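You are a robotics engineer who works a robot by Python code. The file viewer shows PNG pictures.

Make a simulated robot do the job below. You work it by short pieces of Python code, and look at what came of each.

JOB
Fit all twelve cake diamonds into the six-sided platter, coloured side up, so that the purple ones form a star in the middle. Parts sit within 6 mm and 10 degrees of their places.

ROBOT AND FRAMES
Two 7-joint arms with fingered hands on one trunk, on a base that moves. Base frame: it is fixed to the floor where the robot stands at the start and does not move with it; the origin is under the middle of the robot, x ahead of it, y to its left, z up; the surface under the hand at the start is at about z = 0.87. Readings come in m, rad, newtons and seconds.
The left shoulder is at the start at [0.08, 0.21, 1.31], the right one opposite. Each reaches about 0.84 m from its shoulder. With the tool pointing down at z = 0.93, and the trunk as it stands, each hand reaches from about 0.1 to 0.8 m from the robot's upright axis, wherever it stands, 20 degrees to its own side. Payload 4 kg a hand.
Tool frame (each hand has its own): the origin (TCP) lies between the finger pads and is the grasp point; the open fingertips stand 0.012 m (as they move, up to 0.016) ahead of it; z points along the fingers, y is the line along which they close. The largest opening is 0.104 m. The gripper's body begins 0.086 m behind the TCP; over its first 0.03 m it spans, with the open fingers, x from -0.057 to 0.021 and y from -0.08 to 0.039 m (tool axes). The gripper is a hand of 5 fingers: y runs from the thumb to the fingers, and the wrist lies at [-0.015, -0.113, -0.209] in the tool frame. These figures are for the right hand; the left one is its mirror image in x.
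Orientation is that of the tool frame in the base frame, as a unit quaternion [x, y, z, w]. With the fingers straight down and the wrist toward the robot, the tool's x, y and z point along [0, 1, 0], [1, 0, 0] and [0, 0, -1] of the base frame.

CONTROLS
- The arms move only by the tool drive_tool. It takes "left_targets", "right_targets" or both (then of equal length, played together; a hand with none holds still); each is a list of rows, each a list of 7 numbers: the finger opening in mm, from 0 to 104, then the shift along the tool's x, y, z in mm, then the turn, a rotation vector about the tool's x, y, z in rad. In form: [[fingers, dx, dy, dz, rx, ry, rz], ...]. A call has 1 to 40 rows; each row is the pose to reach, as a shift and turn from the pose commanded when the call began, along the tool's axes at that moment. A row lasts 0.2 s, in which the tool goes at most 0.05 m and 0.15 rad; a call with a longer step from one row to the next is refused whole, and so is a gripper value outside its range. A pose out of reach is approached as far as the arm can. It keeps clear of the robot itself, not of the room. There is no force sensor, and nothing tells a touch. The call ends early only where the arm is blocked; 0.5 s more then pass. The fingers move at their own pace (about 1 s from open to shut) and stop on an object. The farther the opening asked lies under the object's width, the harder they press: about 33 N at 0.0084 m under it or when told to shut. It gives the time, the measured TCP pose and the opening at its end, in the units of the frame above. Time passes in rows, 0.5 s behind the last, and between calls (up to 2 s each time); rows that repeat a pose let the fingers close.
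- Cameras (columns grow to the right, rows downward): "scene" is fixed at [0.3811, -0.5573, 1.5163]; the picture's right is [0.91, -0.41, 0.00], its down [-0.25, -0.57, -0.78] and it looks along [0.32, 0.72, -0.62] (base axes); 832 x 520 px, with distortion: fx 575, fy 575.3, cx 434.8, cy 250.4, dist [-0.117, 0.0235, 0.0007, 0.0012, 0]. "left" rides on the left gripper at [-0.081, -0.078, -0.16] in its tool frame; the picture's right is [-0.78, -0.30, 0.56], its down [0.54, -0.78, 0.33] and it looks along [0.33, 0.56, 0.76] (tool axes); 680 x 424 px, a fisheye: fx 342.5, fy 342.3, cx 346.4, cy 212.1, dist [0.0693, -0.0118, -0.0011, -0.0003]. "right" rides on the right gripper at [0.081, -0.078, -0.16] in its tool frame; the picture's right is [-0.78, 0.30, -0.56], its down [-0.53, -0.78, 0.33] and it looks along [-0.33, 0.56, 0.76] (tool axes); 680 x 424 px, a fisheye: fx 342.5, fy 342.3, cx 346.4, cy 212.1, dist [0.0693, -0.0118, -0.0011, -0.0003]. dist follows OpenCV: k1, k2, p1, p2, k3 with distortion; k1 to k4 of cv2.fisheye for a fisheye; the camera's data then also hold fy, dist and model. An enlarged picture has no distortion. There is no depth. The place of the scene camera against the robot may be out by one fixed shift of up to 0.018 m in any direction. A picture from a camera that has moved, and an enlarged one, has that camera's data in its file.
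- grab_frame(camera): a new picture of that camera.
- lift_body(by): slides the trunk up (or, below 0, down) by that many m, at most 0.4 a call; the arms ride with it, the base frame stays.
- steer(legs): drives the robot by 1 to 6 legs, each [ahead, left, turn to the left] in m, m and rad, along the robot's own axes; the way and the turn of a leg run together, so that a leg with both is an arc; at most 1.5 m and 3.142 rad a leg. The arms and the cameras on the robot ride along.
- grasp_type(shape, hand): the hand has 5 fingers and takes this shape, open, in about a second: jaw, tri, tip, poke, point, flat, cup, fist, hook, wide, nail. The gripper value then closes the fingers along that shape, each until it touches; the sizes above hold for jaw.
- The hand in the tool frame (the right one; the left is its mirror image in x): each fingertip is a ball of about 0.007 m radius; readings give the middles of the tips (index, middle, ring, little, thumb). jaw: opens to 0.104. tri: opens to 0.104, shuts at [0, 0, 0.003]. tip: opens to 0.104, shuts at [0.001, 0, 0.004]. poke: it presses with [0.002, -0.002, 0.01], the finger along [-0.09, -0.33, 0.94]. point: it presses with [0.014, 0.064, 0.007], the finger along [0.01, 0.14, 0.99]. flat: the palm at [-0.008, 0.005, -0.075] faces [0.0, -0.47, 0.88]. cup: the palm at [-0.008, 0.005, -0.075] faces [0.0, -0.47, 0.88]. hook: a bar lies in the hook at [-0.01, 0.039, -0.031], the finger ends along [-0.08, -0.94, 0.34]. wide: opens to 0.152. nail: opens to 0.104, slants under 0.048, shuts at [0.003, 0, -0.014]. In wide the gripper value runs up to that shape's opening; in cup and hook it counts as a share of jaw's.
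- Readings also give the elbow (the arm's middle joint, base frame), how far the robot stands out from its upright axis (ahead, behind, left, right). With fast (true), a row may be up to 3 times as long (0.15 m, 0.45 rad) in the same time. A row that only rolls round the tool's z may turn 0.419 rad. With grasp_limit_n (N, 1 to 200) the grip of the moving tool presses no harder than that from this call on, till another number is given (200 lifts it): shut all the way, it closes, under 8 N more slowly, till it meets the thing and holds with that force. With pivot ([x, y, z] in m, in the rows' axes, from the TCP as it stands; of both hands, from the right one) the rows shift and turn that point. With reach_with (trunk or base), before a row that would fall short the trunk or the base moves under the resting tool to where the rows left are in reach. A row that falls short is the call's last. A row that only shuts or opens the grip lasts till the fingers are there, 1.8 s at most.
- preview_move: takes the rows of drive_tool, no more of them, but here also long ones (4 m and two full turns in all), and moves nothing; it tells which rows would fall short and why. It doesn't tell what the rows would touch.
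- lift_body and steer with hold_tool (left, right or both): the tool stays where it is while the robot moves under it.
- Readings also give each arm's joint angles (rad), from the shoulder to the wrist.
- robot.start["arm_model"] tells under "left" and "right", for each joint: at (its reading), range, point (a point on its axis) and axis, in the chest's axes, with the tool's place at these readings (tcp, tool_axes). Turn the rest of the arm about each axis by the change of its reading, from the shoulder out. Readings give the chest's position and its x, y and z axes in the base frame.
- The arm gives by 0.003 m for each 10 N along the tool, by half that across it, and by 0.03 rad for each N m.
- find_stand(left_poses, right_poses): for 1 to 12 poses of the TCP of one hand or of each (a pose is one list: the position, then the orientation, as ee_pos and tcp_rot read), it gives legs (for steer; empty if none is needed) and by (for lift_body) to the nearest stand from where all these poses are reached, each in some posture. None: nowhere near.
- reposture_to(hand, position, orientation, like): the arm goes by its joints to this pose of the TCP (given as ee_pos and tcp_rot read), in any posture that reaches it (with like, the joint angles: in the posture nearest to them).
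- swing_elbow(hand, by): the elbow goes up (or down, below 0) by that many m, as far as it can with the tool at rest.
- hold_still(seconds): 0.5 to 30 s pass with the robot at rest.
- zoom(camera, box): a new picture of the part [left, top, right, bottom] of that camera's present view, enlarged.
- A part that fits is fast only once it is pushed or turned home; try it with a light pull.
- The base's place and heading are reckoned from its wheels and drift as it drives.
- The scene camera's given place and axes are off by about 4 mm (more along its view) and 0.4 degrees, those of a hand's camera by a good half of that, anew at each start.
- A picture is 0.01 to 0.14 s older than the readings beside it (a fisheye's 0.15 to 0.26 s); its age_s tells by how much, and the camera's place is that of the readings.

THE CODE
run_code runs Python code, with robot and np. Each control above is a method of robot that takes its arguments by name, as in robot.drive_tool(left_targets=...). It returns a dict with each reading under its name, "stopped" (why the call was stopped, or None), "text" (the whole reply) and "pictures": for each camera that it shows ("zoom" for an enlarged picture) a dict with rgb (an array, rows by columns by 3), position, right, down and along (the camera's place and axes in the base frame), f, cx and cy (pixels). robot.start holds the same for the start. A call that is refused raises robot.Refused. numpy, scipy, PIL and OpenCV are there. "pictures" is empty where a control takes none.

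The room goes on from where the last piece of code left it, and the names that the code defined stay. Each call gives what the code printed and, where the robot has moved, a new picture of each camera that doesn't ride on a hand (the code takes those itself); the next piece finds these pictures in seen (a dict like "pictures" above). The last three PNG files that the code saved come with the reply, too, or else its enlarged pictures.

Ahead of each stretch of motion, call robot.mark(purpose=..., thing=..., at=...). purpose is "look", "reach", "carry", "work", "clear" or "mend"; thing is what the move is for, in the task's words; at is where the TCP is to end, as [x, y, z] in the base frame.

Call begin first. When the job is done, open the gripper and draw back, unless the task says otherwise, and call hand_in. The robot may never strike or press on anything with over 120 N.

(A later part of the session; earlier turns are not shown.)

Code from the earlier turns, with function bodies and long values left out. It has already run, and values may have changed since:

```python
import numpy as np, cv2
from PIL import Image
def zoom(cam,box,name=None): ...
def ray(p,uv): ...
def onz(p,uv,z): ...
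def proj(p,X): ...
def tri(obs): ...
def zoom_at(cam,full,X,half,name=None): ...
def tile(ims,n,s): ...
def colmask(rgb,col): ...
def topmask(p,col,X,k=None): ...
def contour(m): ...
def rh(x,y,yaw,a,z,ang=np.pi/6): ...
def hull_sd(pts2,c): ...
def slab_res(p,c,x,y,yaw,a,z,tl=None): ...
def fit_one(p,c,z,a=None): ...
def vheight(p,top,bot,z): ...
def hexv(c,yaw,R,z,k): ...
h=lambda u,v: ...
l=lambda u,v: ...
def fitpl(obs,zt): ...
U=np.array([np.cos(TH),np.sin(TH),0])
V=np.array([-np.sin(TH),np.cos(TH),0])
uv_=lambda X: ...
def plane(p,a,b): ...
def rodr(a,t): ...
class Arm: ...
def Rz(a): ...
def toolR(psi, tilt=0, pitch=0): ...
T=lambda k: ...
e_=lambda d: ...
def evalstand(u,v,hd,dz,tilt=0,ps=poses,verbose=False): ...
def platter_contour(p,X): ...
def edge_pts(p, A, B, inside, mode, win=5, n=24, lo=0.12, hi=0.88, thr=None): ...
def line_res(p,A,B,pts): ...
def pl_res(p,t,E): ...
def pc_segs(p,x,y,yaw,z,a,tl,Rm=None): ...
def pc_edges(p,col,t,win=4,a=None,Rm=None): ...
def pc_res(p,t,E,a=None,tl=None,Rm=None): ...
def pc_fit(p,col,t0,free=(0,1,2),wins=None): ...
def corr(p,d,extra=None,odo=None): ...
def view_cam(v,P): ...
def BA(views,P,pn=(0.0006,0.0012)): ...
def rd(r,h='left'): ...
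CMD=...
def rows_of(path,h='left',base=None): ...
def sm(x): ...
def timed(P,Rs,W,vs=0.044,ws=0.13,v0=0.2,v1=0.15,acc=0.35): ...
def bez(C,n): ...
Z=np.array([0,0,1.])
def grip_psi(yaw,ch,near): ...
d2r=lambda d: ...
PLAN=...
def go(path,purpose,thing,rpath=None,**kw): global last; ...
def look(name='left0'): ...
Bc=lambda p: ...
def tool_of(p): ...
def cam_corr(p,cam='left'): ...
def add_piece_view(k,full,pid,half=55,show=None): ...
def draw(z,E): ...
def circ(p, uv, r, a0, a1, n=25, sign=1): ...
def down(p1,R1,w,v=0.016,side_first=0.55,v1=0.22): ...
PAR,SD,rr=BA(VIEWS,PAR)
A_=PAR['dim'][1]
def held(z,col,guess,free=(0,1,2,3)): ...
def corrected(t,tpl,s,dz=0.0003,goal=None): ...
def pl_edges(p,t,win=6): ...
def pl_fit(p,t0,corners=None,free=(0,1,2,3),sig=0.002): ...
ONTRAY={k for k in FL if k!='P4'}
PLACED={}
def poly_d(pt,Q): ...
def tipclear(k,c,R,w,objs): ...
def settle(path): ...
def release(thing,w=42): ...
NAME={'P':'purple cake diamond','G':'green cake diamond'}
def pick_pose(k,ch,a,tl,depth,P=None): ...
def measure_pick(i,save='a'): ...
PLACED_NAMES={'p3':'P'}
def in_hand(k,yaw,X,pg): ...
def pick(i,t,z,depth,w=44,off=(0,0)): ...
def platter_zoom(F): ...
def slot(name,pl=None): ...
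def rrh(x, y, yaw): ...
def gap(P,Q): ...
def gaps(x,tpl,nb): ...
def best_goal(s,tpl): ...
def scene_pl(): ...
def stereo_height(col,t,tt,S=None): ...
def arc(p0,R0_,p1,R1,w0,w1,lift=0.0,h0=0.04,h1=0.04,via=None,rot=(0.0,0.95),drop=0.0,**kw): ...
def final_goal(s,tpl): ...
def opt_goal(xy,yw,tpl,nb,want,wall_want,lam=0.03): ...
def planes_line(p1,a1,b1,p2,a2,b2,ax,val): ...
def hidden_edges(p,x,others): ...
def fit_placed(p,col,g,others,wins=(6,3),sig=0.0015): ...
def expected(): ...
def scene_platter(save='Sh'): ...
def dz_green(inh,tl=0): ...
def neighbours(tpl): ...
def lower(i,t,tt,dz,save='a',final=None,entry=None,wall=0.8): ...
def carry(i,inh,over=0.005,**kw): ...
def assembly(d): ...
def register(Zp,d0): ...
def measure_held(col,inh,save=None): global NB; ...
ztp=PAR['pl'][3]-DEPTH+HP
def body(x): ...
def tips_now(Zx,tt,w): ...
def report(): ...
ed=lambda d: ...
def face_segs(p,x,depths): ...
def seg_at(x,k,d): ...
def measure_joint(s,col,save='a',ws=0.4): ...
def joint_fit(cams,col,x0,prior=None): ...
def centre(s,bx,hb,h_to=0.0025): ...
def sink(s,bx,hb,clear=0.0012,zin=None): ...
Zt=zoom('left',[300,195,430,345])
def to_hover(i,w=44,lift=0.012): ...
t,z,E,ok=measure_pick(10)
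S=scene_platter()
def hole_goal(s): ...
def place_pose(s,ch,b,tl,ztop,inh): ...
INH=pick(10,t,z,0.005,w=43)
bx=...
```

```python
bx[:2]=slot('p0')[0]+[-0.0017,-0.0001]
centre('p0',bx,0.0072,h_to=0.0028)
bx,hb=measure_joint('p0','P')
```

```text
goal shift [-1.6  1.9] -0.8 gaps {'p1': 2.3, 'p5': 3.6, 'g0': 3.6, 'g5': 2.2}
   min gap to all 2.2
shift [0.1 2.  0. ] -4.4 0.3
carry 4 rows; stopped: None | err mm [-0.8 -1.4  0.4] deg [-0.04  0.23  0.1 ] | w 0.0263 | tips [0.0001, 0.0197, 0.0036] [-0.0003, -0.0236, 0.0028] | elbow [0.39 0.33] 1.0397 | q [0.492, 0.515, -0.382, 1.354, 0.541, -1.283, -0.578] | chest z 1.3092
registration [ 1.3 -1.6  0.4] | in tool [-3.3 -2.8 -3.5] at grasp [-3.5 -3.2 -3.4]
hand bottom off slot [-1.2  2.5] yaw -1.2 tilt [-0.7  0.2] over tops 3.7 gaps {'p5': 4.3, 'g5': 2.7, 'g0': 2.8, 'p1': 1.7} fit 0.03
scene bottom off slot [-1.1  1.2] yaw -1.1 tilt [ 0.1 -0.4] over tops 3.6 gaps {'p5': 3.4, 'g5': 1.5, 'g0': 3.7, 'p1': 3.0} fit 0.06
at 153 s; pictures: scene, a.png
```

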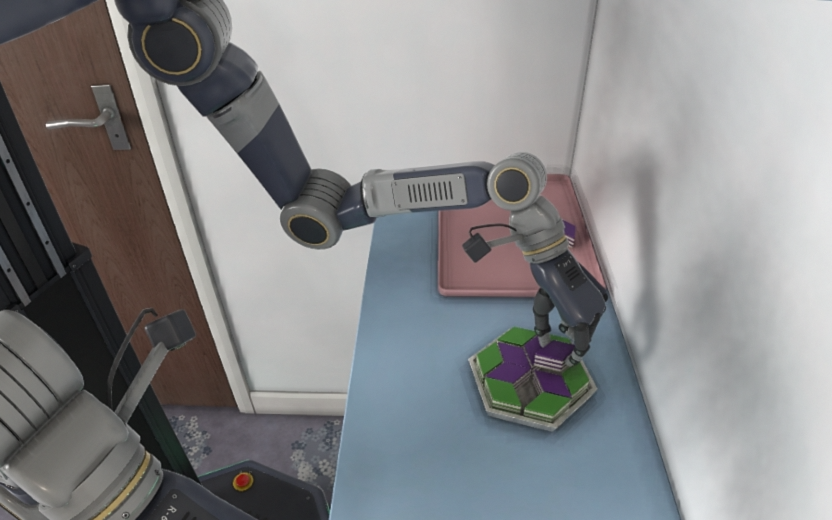

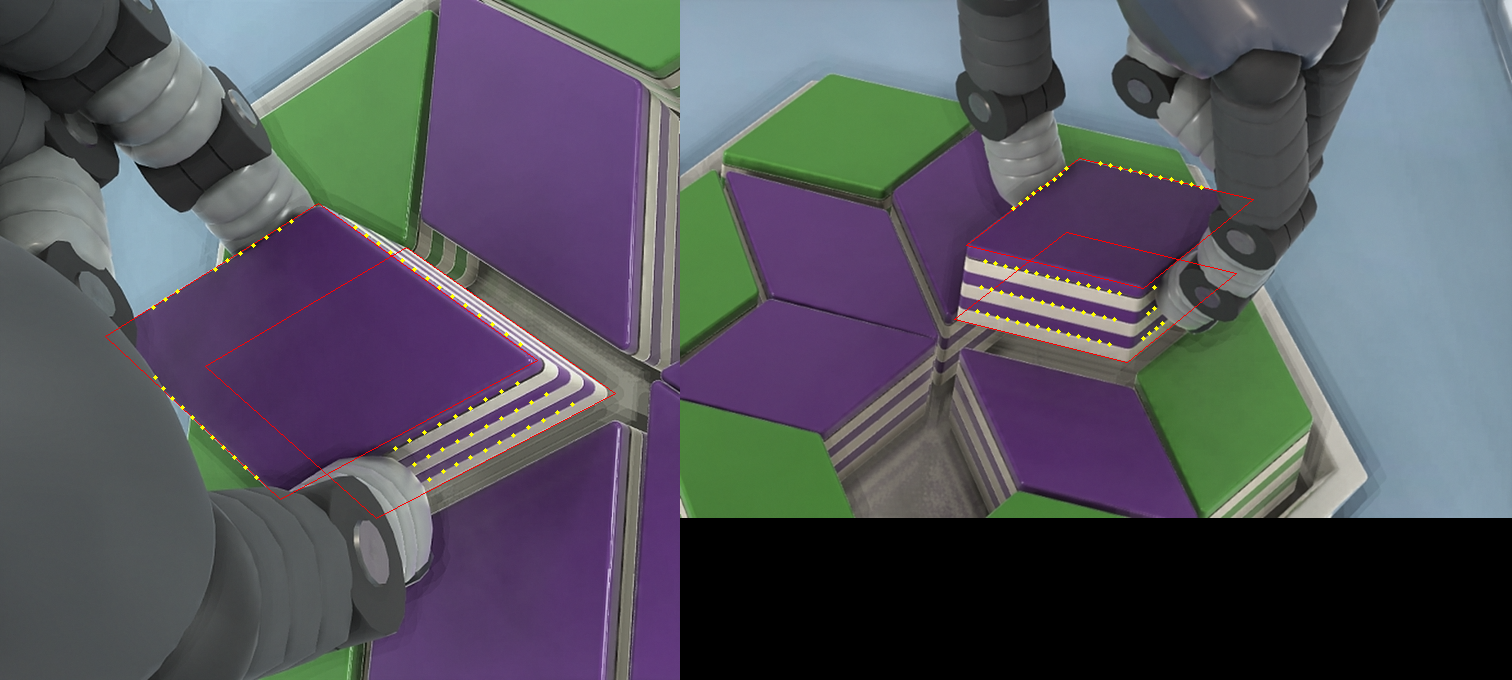

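```python
bx[:2]=slot('p0')[0]+[-0.0009,0.0021]
sink('p0',bx,0.0029,zin=-0.0031)
Zt=zoom('left',[300,195,430,345]);S=zoom('scene',[495,325,615,400]);Image.fromarray(np.hstack([Zt['rgb'],cv2.copyMakeBorder(S['rgb'],0,162,0,0,0)])).save('a.png')
```

```text
goal shift [-1.6  1.9] -0.8 gaps {'p1': 2.3, 'p5': 3.6, 'g0': 3.6, 'g5': 2.2}
   min gap to all 2.2
shift [-0.5 -0.2  0. ] down -12.0
carry 4 rows; stopped: None | err mm [-2.  -0.4  0.6] deg [-0.04  0.23  0.1 ] | w 0.0263 | tips [0.0001, 0.0197, 0.0036] [-0.0003, -0.0236, 0.0028] | elbow [0.39 0.33] 1.0373 | q [0.49, 0.497, -0.382, 1.333, 0.539, -1.251, -0.593] | chest z 1.3092
at 154 s; pictures: scene, a.png
```

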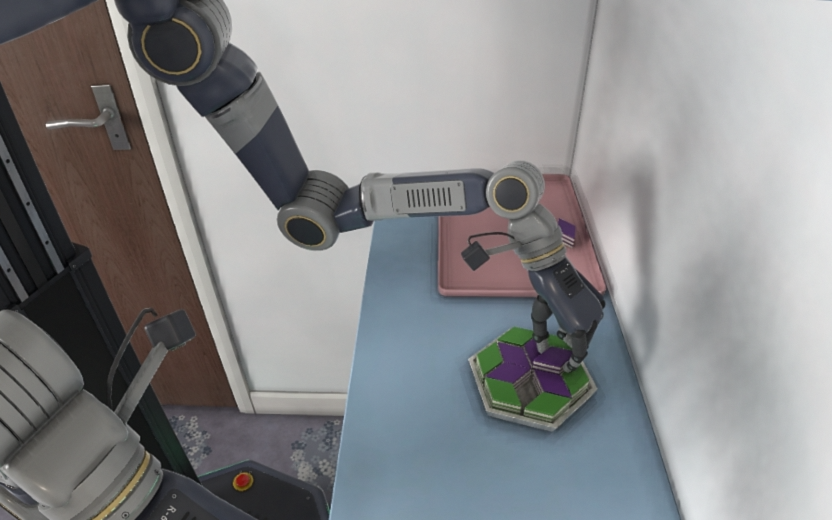

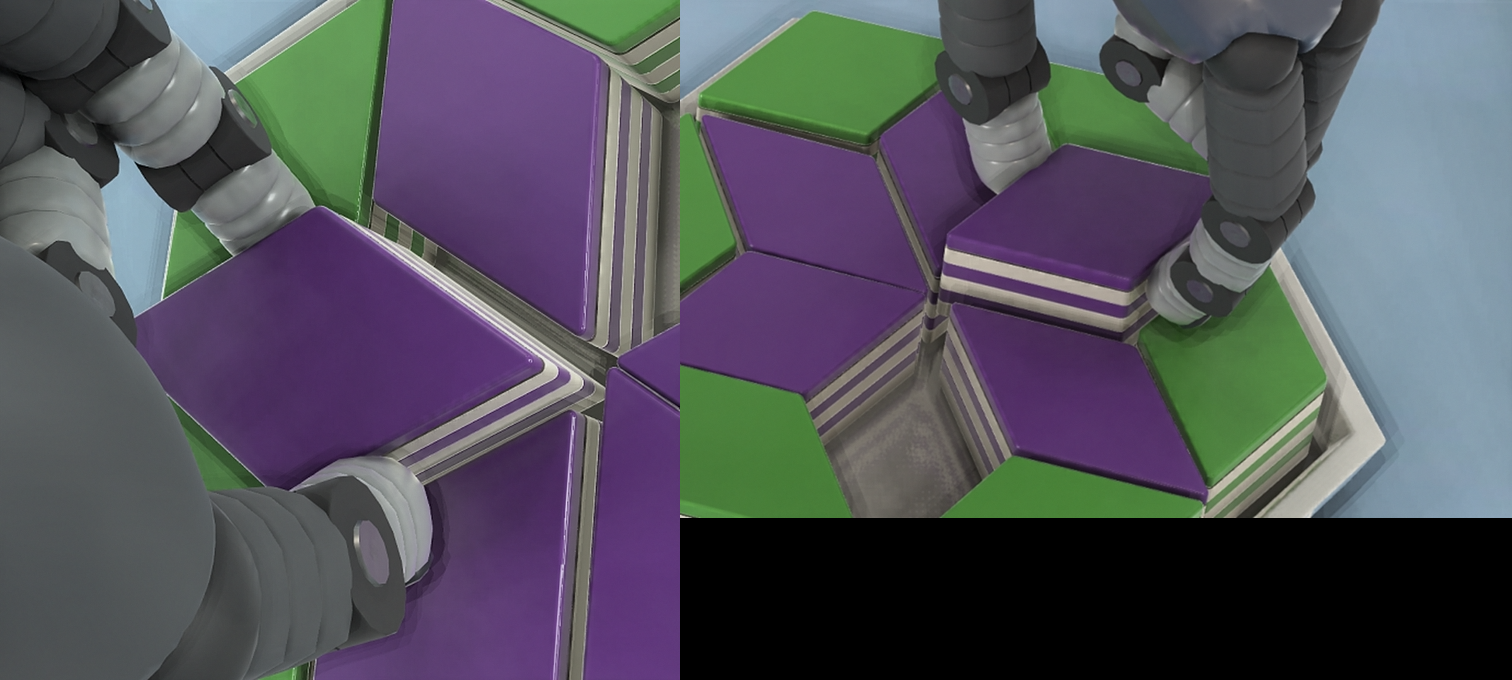

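```python
release(NAME['P'],39)
Zt=zoom('left',[300,195,430,345],'b')
PLACED_NAMES['p0']='P';PLACED['p0']=np.r_[slot('p0')[0]+[-0.0016,0.0019],slot('p0')[1],ztp]
KEEP=dict(PLACED)
to_hover(11,w=43);t,z,E,ok=measure_pick(11);S=scene_platter()
```

```text
clear 1 rows; stopped: None | err mm [-2.2 -0.8  0.9] deg [-0.04  0.23  0.1 ] | w 0.0372 | tips [0.0003, 0.0272, 0.0046] [-0.0004, -0.0267, 0.0031] | elbow [0.39 0.33] 1.0378 | q [0.49, 0.499, -0.384, 1.333, 0.539, -1.253, -0.592] | chest z 1.3092
P2 tip clearance [(99, ''), (99, '')]
reach 18 rows; stopped: None | err mm [ 0.3  0.  -1. ] deg [ 0.13  0.19 -0.05] | w 0.0394 | tips [0.0001, 0.0278, 0.0042] [-0.0008, -0.0279, 0.0027] | elbow [0.42 0.36] 1.0608 | q [0.653, 0.66, -0.119, 1.073, -0.307, -1.204, 0.654] | chest z 1.3094
P2 d mm [ 0.9  0.1 -1.2] deg -0.1 res 0.03 [12, 12, 12, 12] | tool pic-cmd [-0.3 -0.2  0.1]
platter moved [ 0.  -0.1 -0.7]
p3 off mm [-0.5 -0.2] deg -0.6 True [0, 12, 9, 12]
g1 off mm [0.1 2. ] deg 0.0 True [0, 0, 12, 12]
p5 off mm [-0.6 -0.5] deg -0.0 True [12, 12, 12, 0]
g4 off mm [-0.7 -0.3] deg 0.2 True [12, 12, 12, 12]
g3 off mm [0.1 1.7] deg 0.1 True [12, 12, 12, 12]
g5 off mm [-0.2  2.3] deg -1.1 True [12, 0, 12, 12]
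g2 off mm [-0.4  0.8] deg -2.2 True [0, 11, 12, 12]
g0 off mm [1.7 0.9] deg 0.2 True [0, 0, 12, 12]
p1 off mm [0.8 2.5] deg -1.0 True [12, 0, 0, 12]
p2 off mm [-0.8 -1.5] deg -1.6 True [0, 0, 12, 12]
p0 off mm [-0.9  3.2] deg -1.4 True [12, 12, 0, 0]
at 160 s; pictures: scene, b.png, a.png, Sh.png
```

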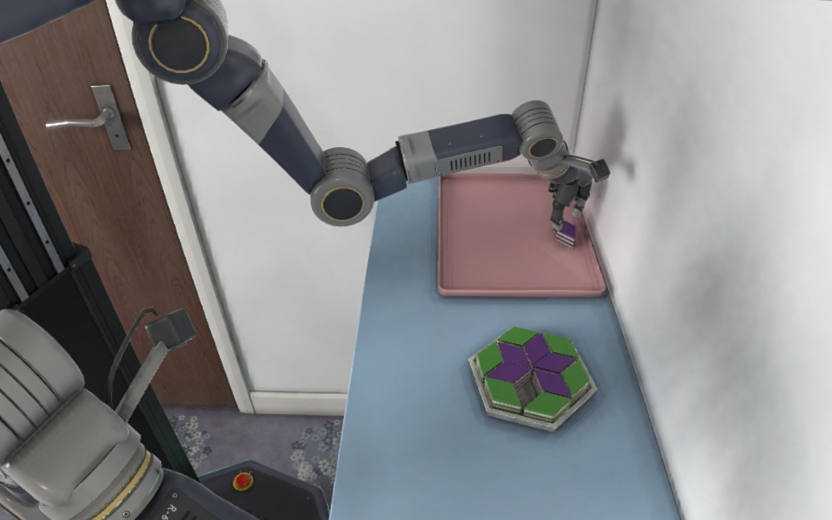

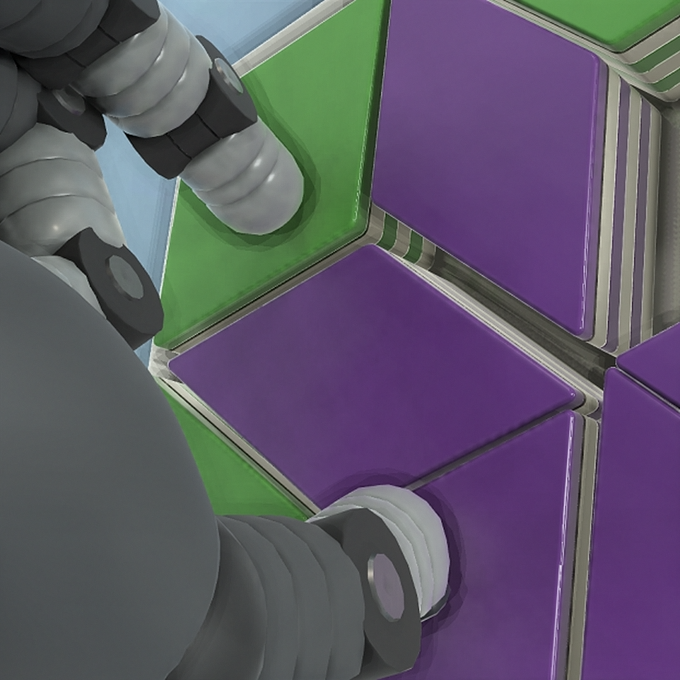

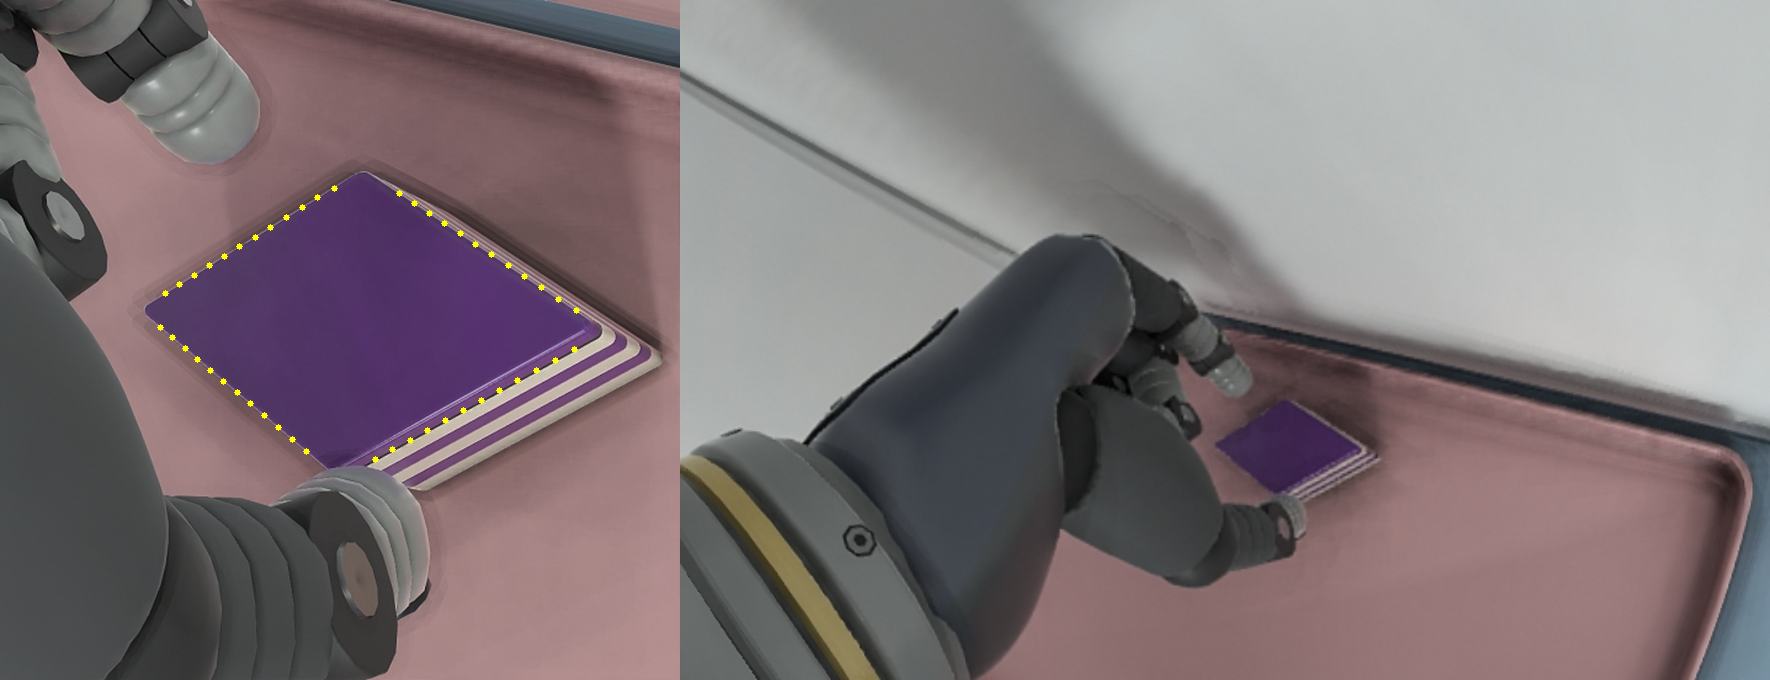

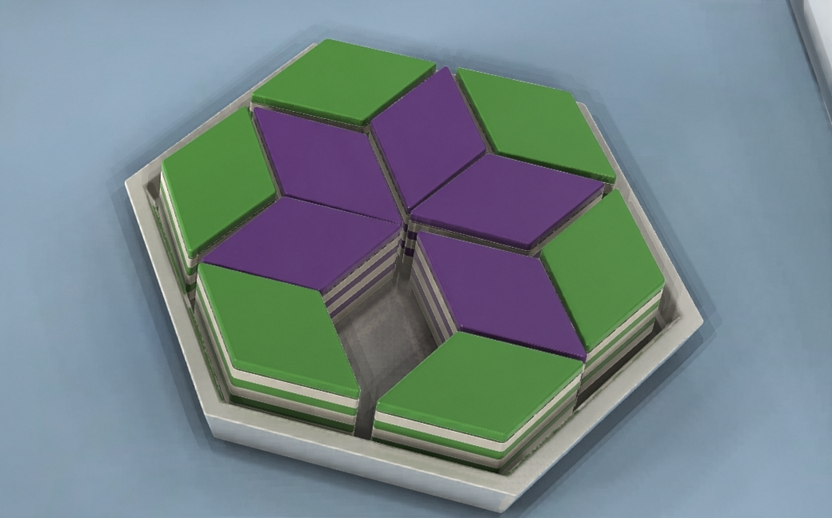

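```python
PLACED['p3']=KEEP['p3']
INH=pick(11,t,z,0.005,w=43)
if INH:
    carry(11,INH,over=0.007);bx,hb=measure_joint('p4','P')
```

```text
top z 0.8974
reach 3 rows; stopped: None | err mm [-2.7  0.9 -1. ] deg [0.06 0.1  0.02] | w 0.0394 | tips [0.0001, 0.0278, 0.0042] [-0.0008, -0.0279, 0.0027] | elbow [0.42 0.36] 1.0578 | q [0.653, 0.644, -0.119, 1.021, -0.319, -1.14, 0.679] | chest z 1.3094
reach 1 rows; stopped: None | err mm [-2.4  1.2 -1.3] deg [0.06 0.1  0.02] | w 0.0299 | tips [0.0007, 0.0198, 0.0032] [-0.0007, -0.0219, 0.0032] | elbow [0.42 0.36] 1.0578 | q [0.653, 0.644, -0.119, 1.019, -0.319, -1.138, 0.679] | chest z 1.3094
in tool [-4.8 -3.8 -6.5] turned -0.1 0.28 [8, 9, 12, 9]
  goal shift [-0.2 -0.1] -0.0 gaps {'p5': 2.2, 'p3': 2.3, 'g4': 2.3, 'g3': 2.2, 'w3': 3.2}
   min gap to all 2.2
carry 16 rows; stopped: None | err mm [-1.6 -0.2  1.3] deg [-0.06  0.25  0.14] | w 0.0286 | tips [0.0007, 0.0198, 0.0032] [-0.0001, -0.0243, 0.0033] | elbow [0.36 0.29] 1.0261 | q [0.113, 0.387, -0.403, 1.531, -0.332, -1.459, 0.845] | chest z 1.3104
registration [ 0.1 -0.4  1.3] | in tool [-4.8 -3.6 -6.3] at grasp [-4.8 -3.8 -6.5]
hand bottom off slot [-1.4  1.8] yaw -0.5 tilt [-0.4 -0.7] over tops 6.3 gaps {'p3': 0.3, 'p5': 3.6, 'g4': 4.4, 'g3': 0.5} fit 0.02
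scene bottom off slot [-1.   2.4] yaw -0.3 tilt [ 0.8 -0.6] over tops 6.3 gaps {'p3': -0.2, 'p5': 3.3, 'g4': 4.9, 'g3': 0.9} fit 0.04
at 166 s; pictures: scene, a.png
```

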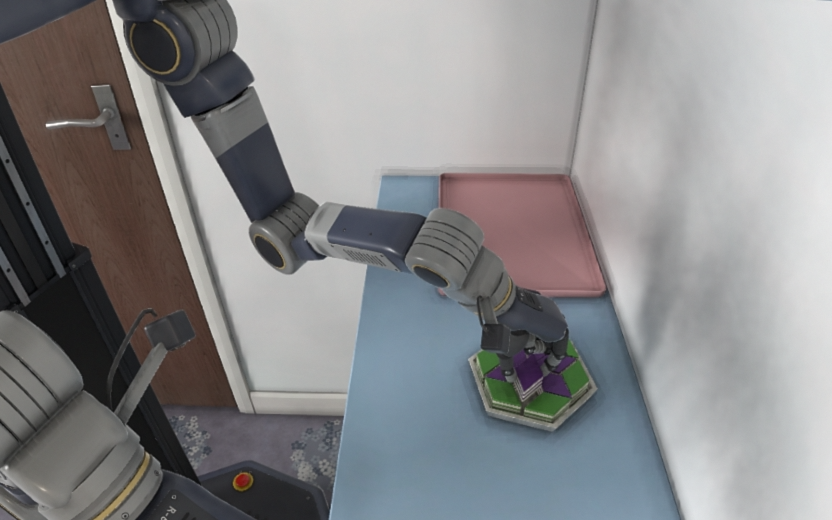

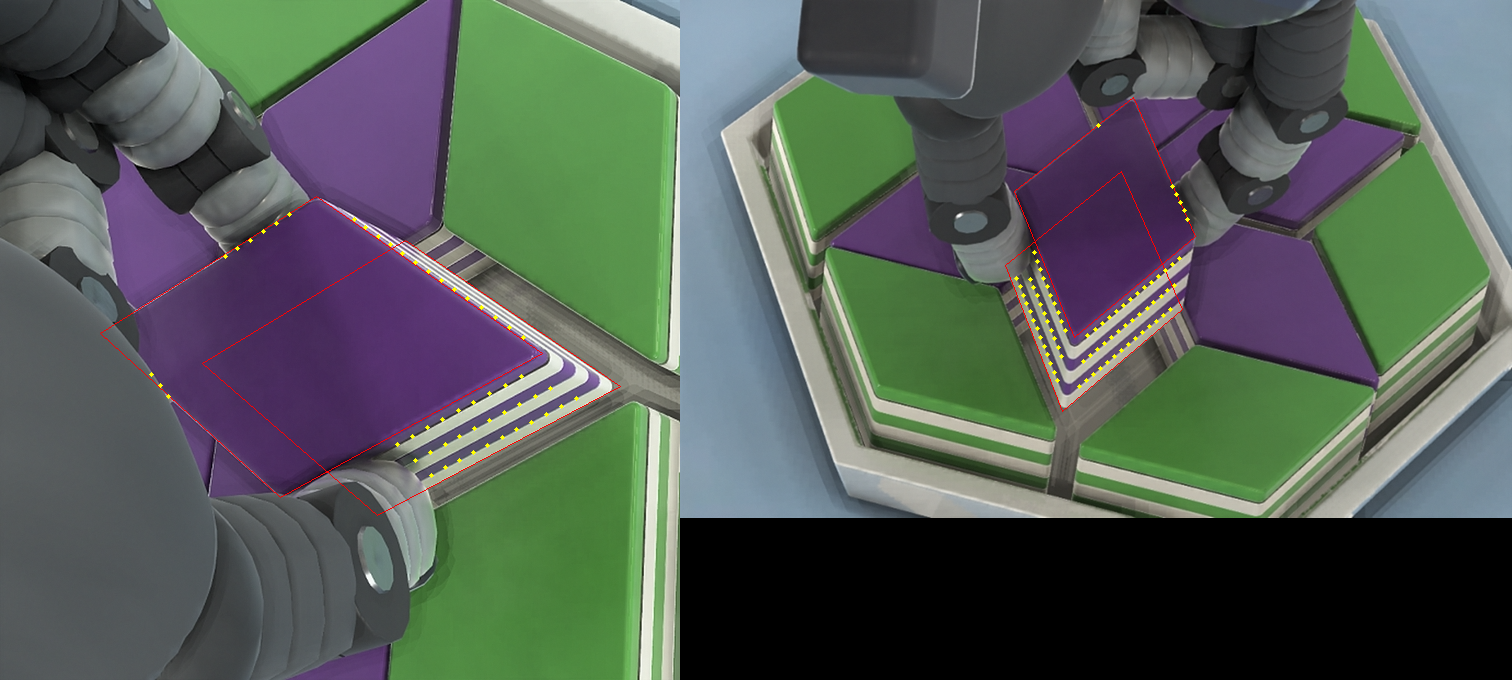

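```python
centre('p4',bx,hb,h_to=0.0028)
bx,hb=measure_joint('p4','P')
```

```text
goal shift [-0.2 -0.1] -0.0 gaps {'p5': 2.2, 'p3': 2.3, 'g4': 2.3, 'g3': 2.2, 'w3': 3.2}
   min gap to all 2.2
shift [ 1.  -2.1  0. ] -3.5 0.4
carry 4 rows; stopped: None | err mm [-2.  -1.1  2.1] deg [-0.23  0.1   0.13] | w 0.0286 | tips [0.0007, 0.0198, 0.0032] [-0.0001, -0.0243, 0.0033] | elbow [0.36 0.29] 1.0252 | q [0.106, 0.391, -0.405, 1.511, -0.339, -1.45, 0.862] | chest z 1.3104
registration [ 0.  -2.1  0.7] | in tool [-4.9 -3.7 -6.6] at grasp [-4.8 -3.8 -6.5]
hand bottom off slot [ 0.5 -0. ] yaw 0.1 tilt [-0.4 -0.7] over tops 3.7 gaps {'p3': 2.5, 'p5': 1.5, 'g4': 2.1, 'g3': 3.0} fit 0.03
scene bottom off slot [ 0.3 -0.2] yaw 0.2 tilt [ 0.8 -0.8] over tops 3.7 gaps {'p3': 2.5, 'p5': 1.7, 'g4': 2.0, 'g3': 2.8} fit 0.03
at 167 s; pictures: scene, a.png
```

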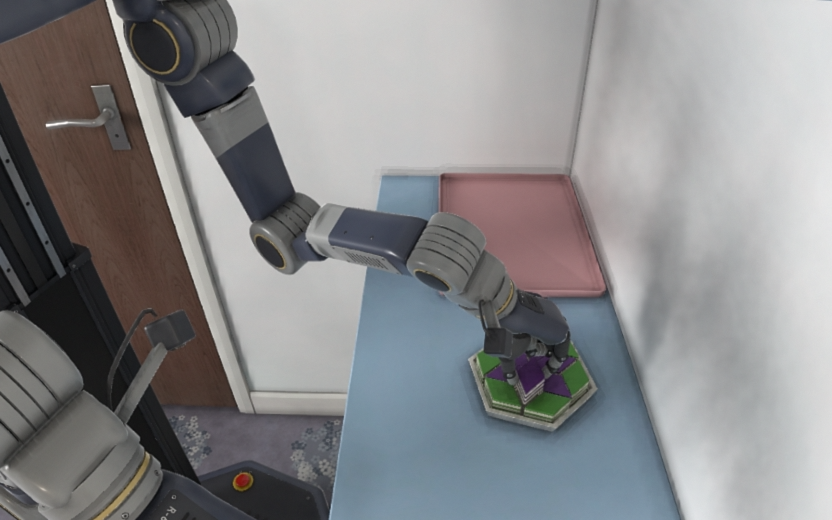

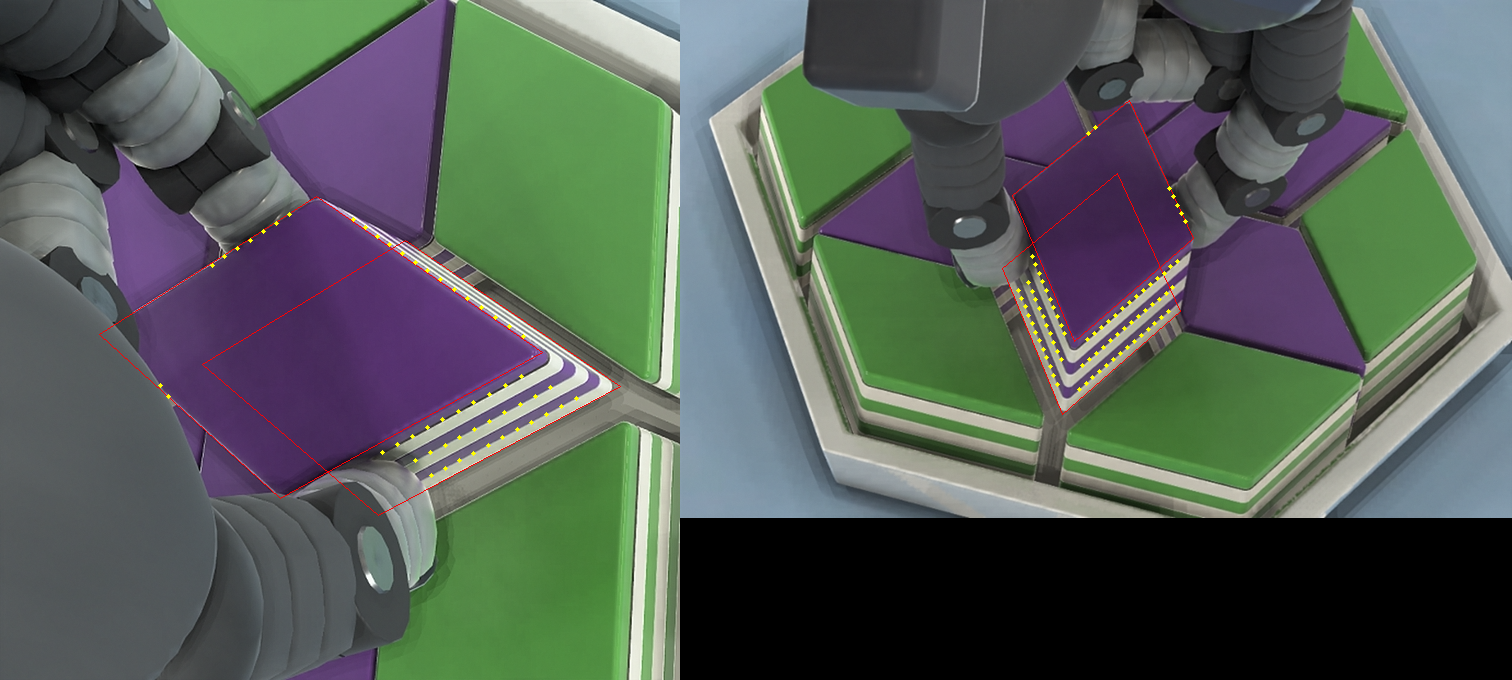

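```python
bx[:2]+=[-0.0004,0.0006]
sink('p4',bx,hb,clear=0.0007,zin=-0.0063)
Zt=zoom('left',[300,195,430,345]);S=zoom('scene',[470,345,590,420]);Image.fromarray(np.hstack([Zt['rgb'],cv2.copyMakeBorder(S['rgb'],0,162,0,0,0)])).save('a.png')
```

```text
goal shift [-0.2 -0.1] -0.0 gaps {'p5': 2.2, 'p3': 2.3, 'g4': 2.3, 'g3': 2.2, 'w3': 3.2}
   min gap to all 2.2
shift [-0.2 -0.4  0. ] down -10.1
carry 4 rows; stopped: None | err mm [-0.8  0.2  1.3] deg [-0.23  0.1   0.13] | w 0.0286 | tips [0.0007, 0.0198, 0.0032] [0.0004, -0.0227, 0.0029] | elbow [0.36 0.29] 1.0244 | q [0.106, 0.38, -0.405, 1.491, -0.346, -1.421, 0.874] | chest z 1.3104
at 168 s; pictures: scene, a.png
```

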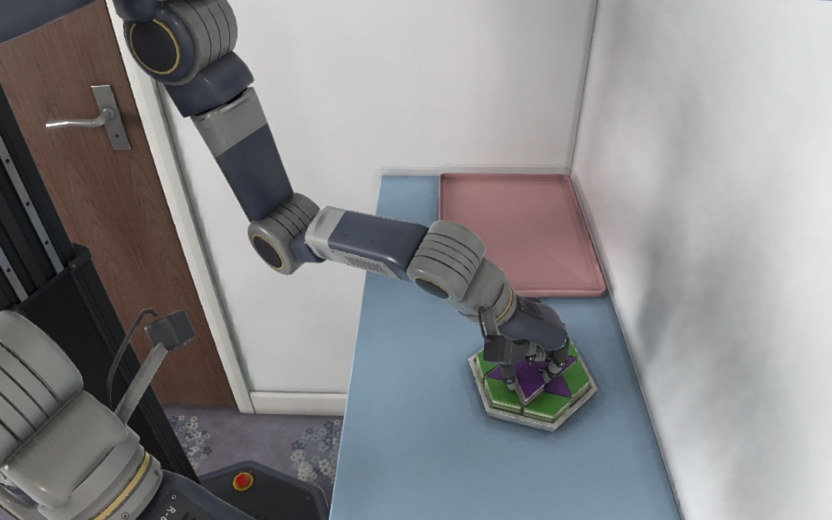

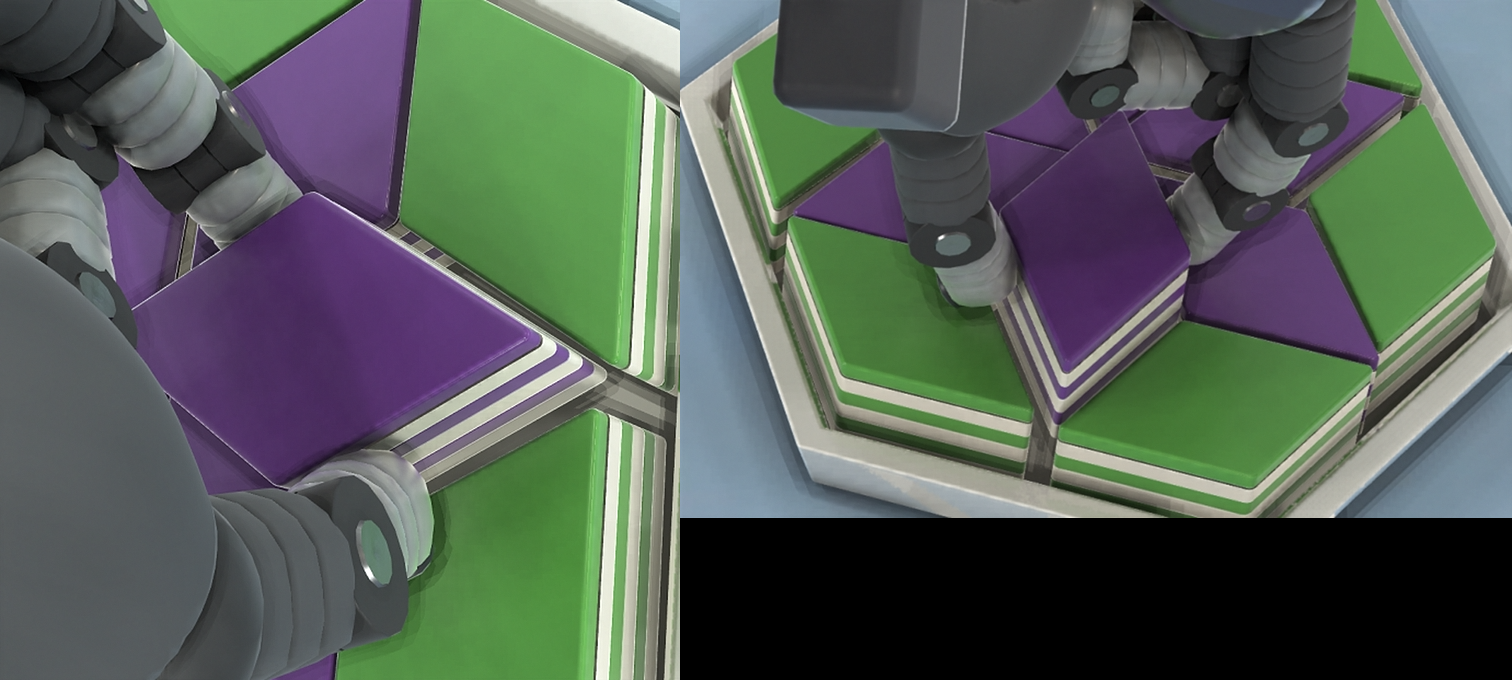

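```python
r=robot.hold_still(seconds=0.5);last=r;print(r['left_fingertips'][0],r['left_fingertips'][4],rd(r)[0]-CMD['left'][0])
bx,hb=measure_joint('p4','P')
```

```text
[-0.0008, 0.0199, 0.004] [0.0004, -0.0227, 0.0029] [-0.001   0.      0.0013]
registration [ 1.4 -3.   0.8] | in tool [-5.  -2.8 -5.8] at grasp [-4.8 -3.8 -6.5]
hand bottom off slot [ 0.6 -0.8] yaw 0.5 tilt [-0.3 -0.4] over tops -7.1 gaps {'p3': 3.0, 'p5': 1.2, 'g4': 1.2, 'g3': 3.2} fit 0.02
scene bottom off slot [ 0.8 -0.8] yaw 0.6 tilt [ 0.2 -0.5] over tops -7.1 gaps {'p3': 3.0, 'p5': 1.1, 'g4': 1.1, 'g3': 3.3} fit 0.06
at 169 s; pictures: scene, a.png
```

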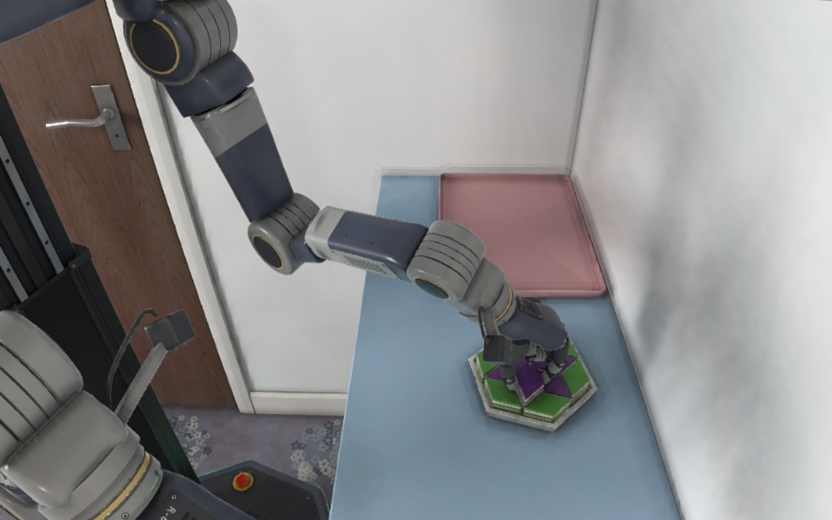

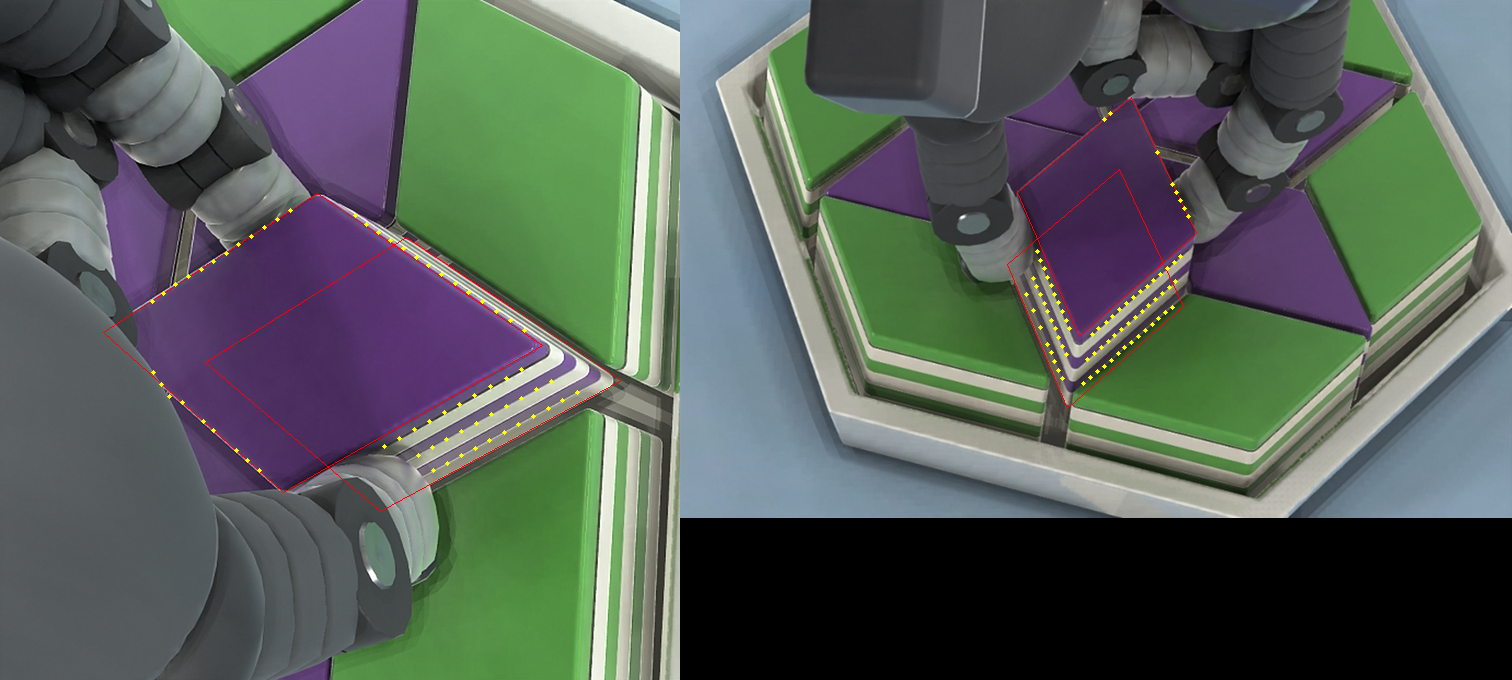

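```python
p,R=CMD['left']
r=go([(p+Z*0.0008,R,39),(p+Z*0.0012,R,39),(p+Z*0.002,R,39)],'clear',NAME['P'])
Zt=zoom('left',[300,195,430,345]);S=zoom('scene',[470,345,590,420]);Image.fromarray(np.hstack([Zt['rgb'],cv2.copyMakeBorder(S['rgb'],0,162,0,0,0)])).save('a.png')
```

```text
clear 3 rows; stopped: None | err mm [-1.2 -0.7  0.2] deg [-0.23  0.1   0.13] | w 0.0383 | tips [-0.0002, 0.0256, 0.0038] [0.0002, -0.0278, 0.0029] | elbow [0.36 0.29] 1.0247 | q [0.106, 0.384, -0.403, 1.491, -0.342, -1.426, 0.873] | chest z 1.3104
at 170 s; pictures: scene, a.png
```

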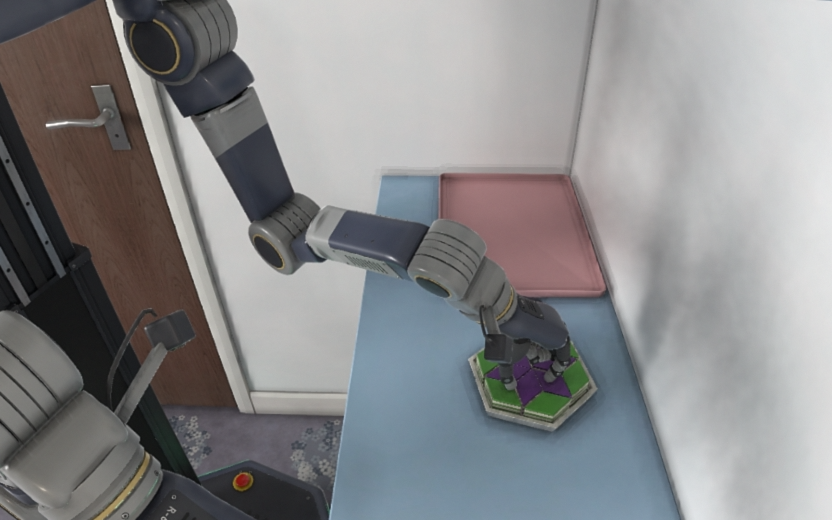

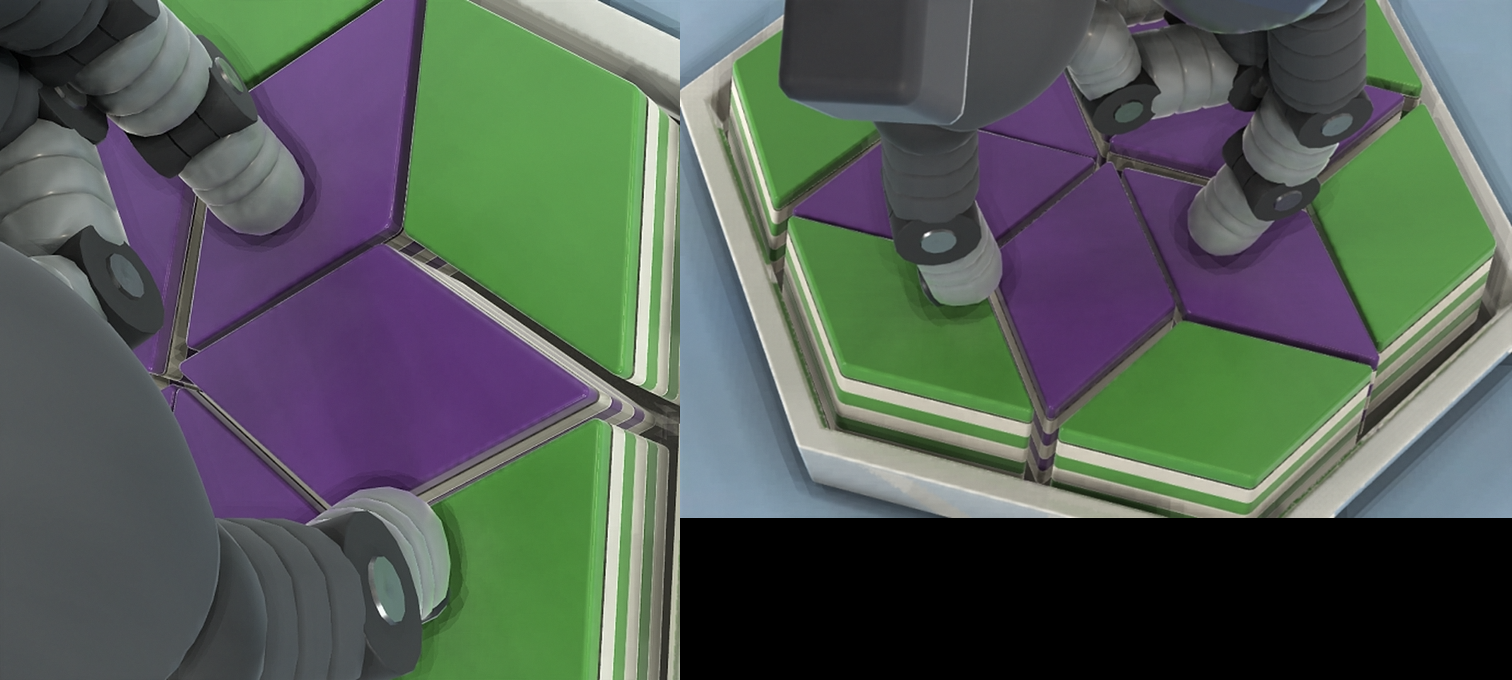

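```python
pe=0.60*U+0.30*V+Z*1.05
path=settle(arc(*CMD['left'],pe,toolR(d2r(0)),39,100,lift=0.02,h0=0.06,h1=-0.02,v0=0.25))
print(robot.preview_move(left_targets=rows_of(path))['text'][:40])
r=go(path,'clear','six-sided platter')
PLACED_NAMES['p4']='P';PLACED['p4']=np.r_[slot('p4')[0]+[0.0003,0],slot('p4')[1],ztp]
S=scene_platter()
F=look(None);Zp=platter_zoom(F);tt,e,n,E,EP=register(Zp,[0.001,-0.002,0,0]);print((tt-PAR['pl'])*1000,e,n)
q=cam_corr(Zp);G=assembly((tt-PAR['pl'])[:4])[1];im=Zp['rgb'].copy()
for j in sorted(G):
    o,Eo,ok,good=fit_placed(q,PLACED_NAMES[j],G[j],[o for i_,o in G.items() if i_!=j],wins=(4,3))
    k=int(j[1]);a_=tt[2]+np.radians(60*k-(30 if j[0]=='p' else 0));ideal=tt[:2]+(0.0347 if j[0]=='p' else 0.0601)*np.array([np.cos(a_),np.sin(a_)]);yw=a_+(np.pi/2 if j[0]=='g' else 0)
    print(j,'off scene',round(np.linalg.norm(G[j][:2]-ideal)*1000,1),'hand',round(np.linalg.norm(o[:2]-ideal)*1000,1),'mm; turn',np.degrees((o[2]-yw+np.pi/2)%np.pi-np.pi/2).round(1),ok)
    cv2.polylines(im,[proj(q,rh(ideal[0],ideal[1],yw,A_,G[j][3])).round().astype(np.int32)],True,(255,255,0),1)
Image.fromarray(np.hstack([Zp['rgb'],im])).save('a.png')
St=zoom('scene',[425,160,625,305],'b')
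```

```text
every row is in reach
left fingertips at
clear 9 rows; stopped: None | err mm [-0.4 -0.1  1.3] deg [-0.19  0.29  0.28] | w 0.0937 | tips [-0.0001, 0.0564, 0.0028] [-0.0002, -0.0587, 0.0023] | elbow [0.31 0.32] 1.0115 | q [0.564, 0.237, -0.188, 2.243, 0.058, -1.831, 0.021] | chest z 1.3093
platter moved [ 0.  -0.1 -0.6]
p3 off mm [-0.7 -0. ] deg -0.7 True [0, 0, 9, 12]
g1 off mm [0.1 2. ] deg -0.0 True [0, 0, 12, 12]
p5 off mm [-0.3 -0.6] deg 0.2 True [12, 12, 0, 0]
g4 off mm [-0.6 -0.4] deg 0.4 True [12, 12, 12, 12]
g3 off mm [0.1 1.7] deg 0.1 True [12, 12, 12, 12]
g5 off mm [-0.2  2.3] deg -1.1 True [12, 0, 12, 12]
g2 off mm [-0.4  0.7] deg -2.2 True [0, 11, 12, 12]
g0 off mm [1.7 0.9] deg 0.2 True [0, 0, 12, 12]
p1 off mm [0.9 2.5] deg -1.0 True [12, 0, 0, 12]
p2 off mm [-0.8 -1.5] deg -1.6 True [0, 0, 12, 12]
p0 off mm [-0.8  3.2] deg -1.4 True [12, 12, 0, 0]
p4 off mm [0.9 1.1] deg -0.2 True [0, 12, 12, 0]
[ 1.1349 -0.7214 -0.1116  1.1369  0.    ] 0.24534223541921418 427
g0 off scene 1.8 hand 1.9 mm; turn 0.2 True
g1 off scene 1.9 hand 1.8 mm; turn 0.0 True
g2 off scene 0.8 hand 0.7 mm; turn -2.4 True
g3 off scene 1.7 hand 1.5 mm; turn 0.4 True
g4 off scene 0.7 hand 0.8 mm; turn 0.4 True
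g5 off scene 2.3 hand 2.4 mm; turn -1.1 True
p0 off scene 3.3 hand 3.3 mm; turn -1.1 True
p1 off scene 3.1 hand 3.3 mm; turn -1.0 True
p2 off scene 1.7 hand 1.8 mm; turn -1.5 True
p3 off scene 1.2 hand 1.1 mm; turn -0.8 True
p4 off scene 1.4 hand 1.4 mm; turn -0.2 True
p5 off scene 1.1 hand 1.2 mm; turn 0.0 True
at 176 s; pictures: scene, Sh.png, a.png, b.png
```

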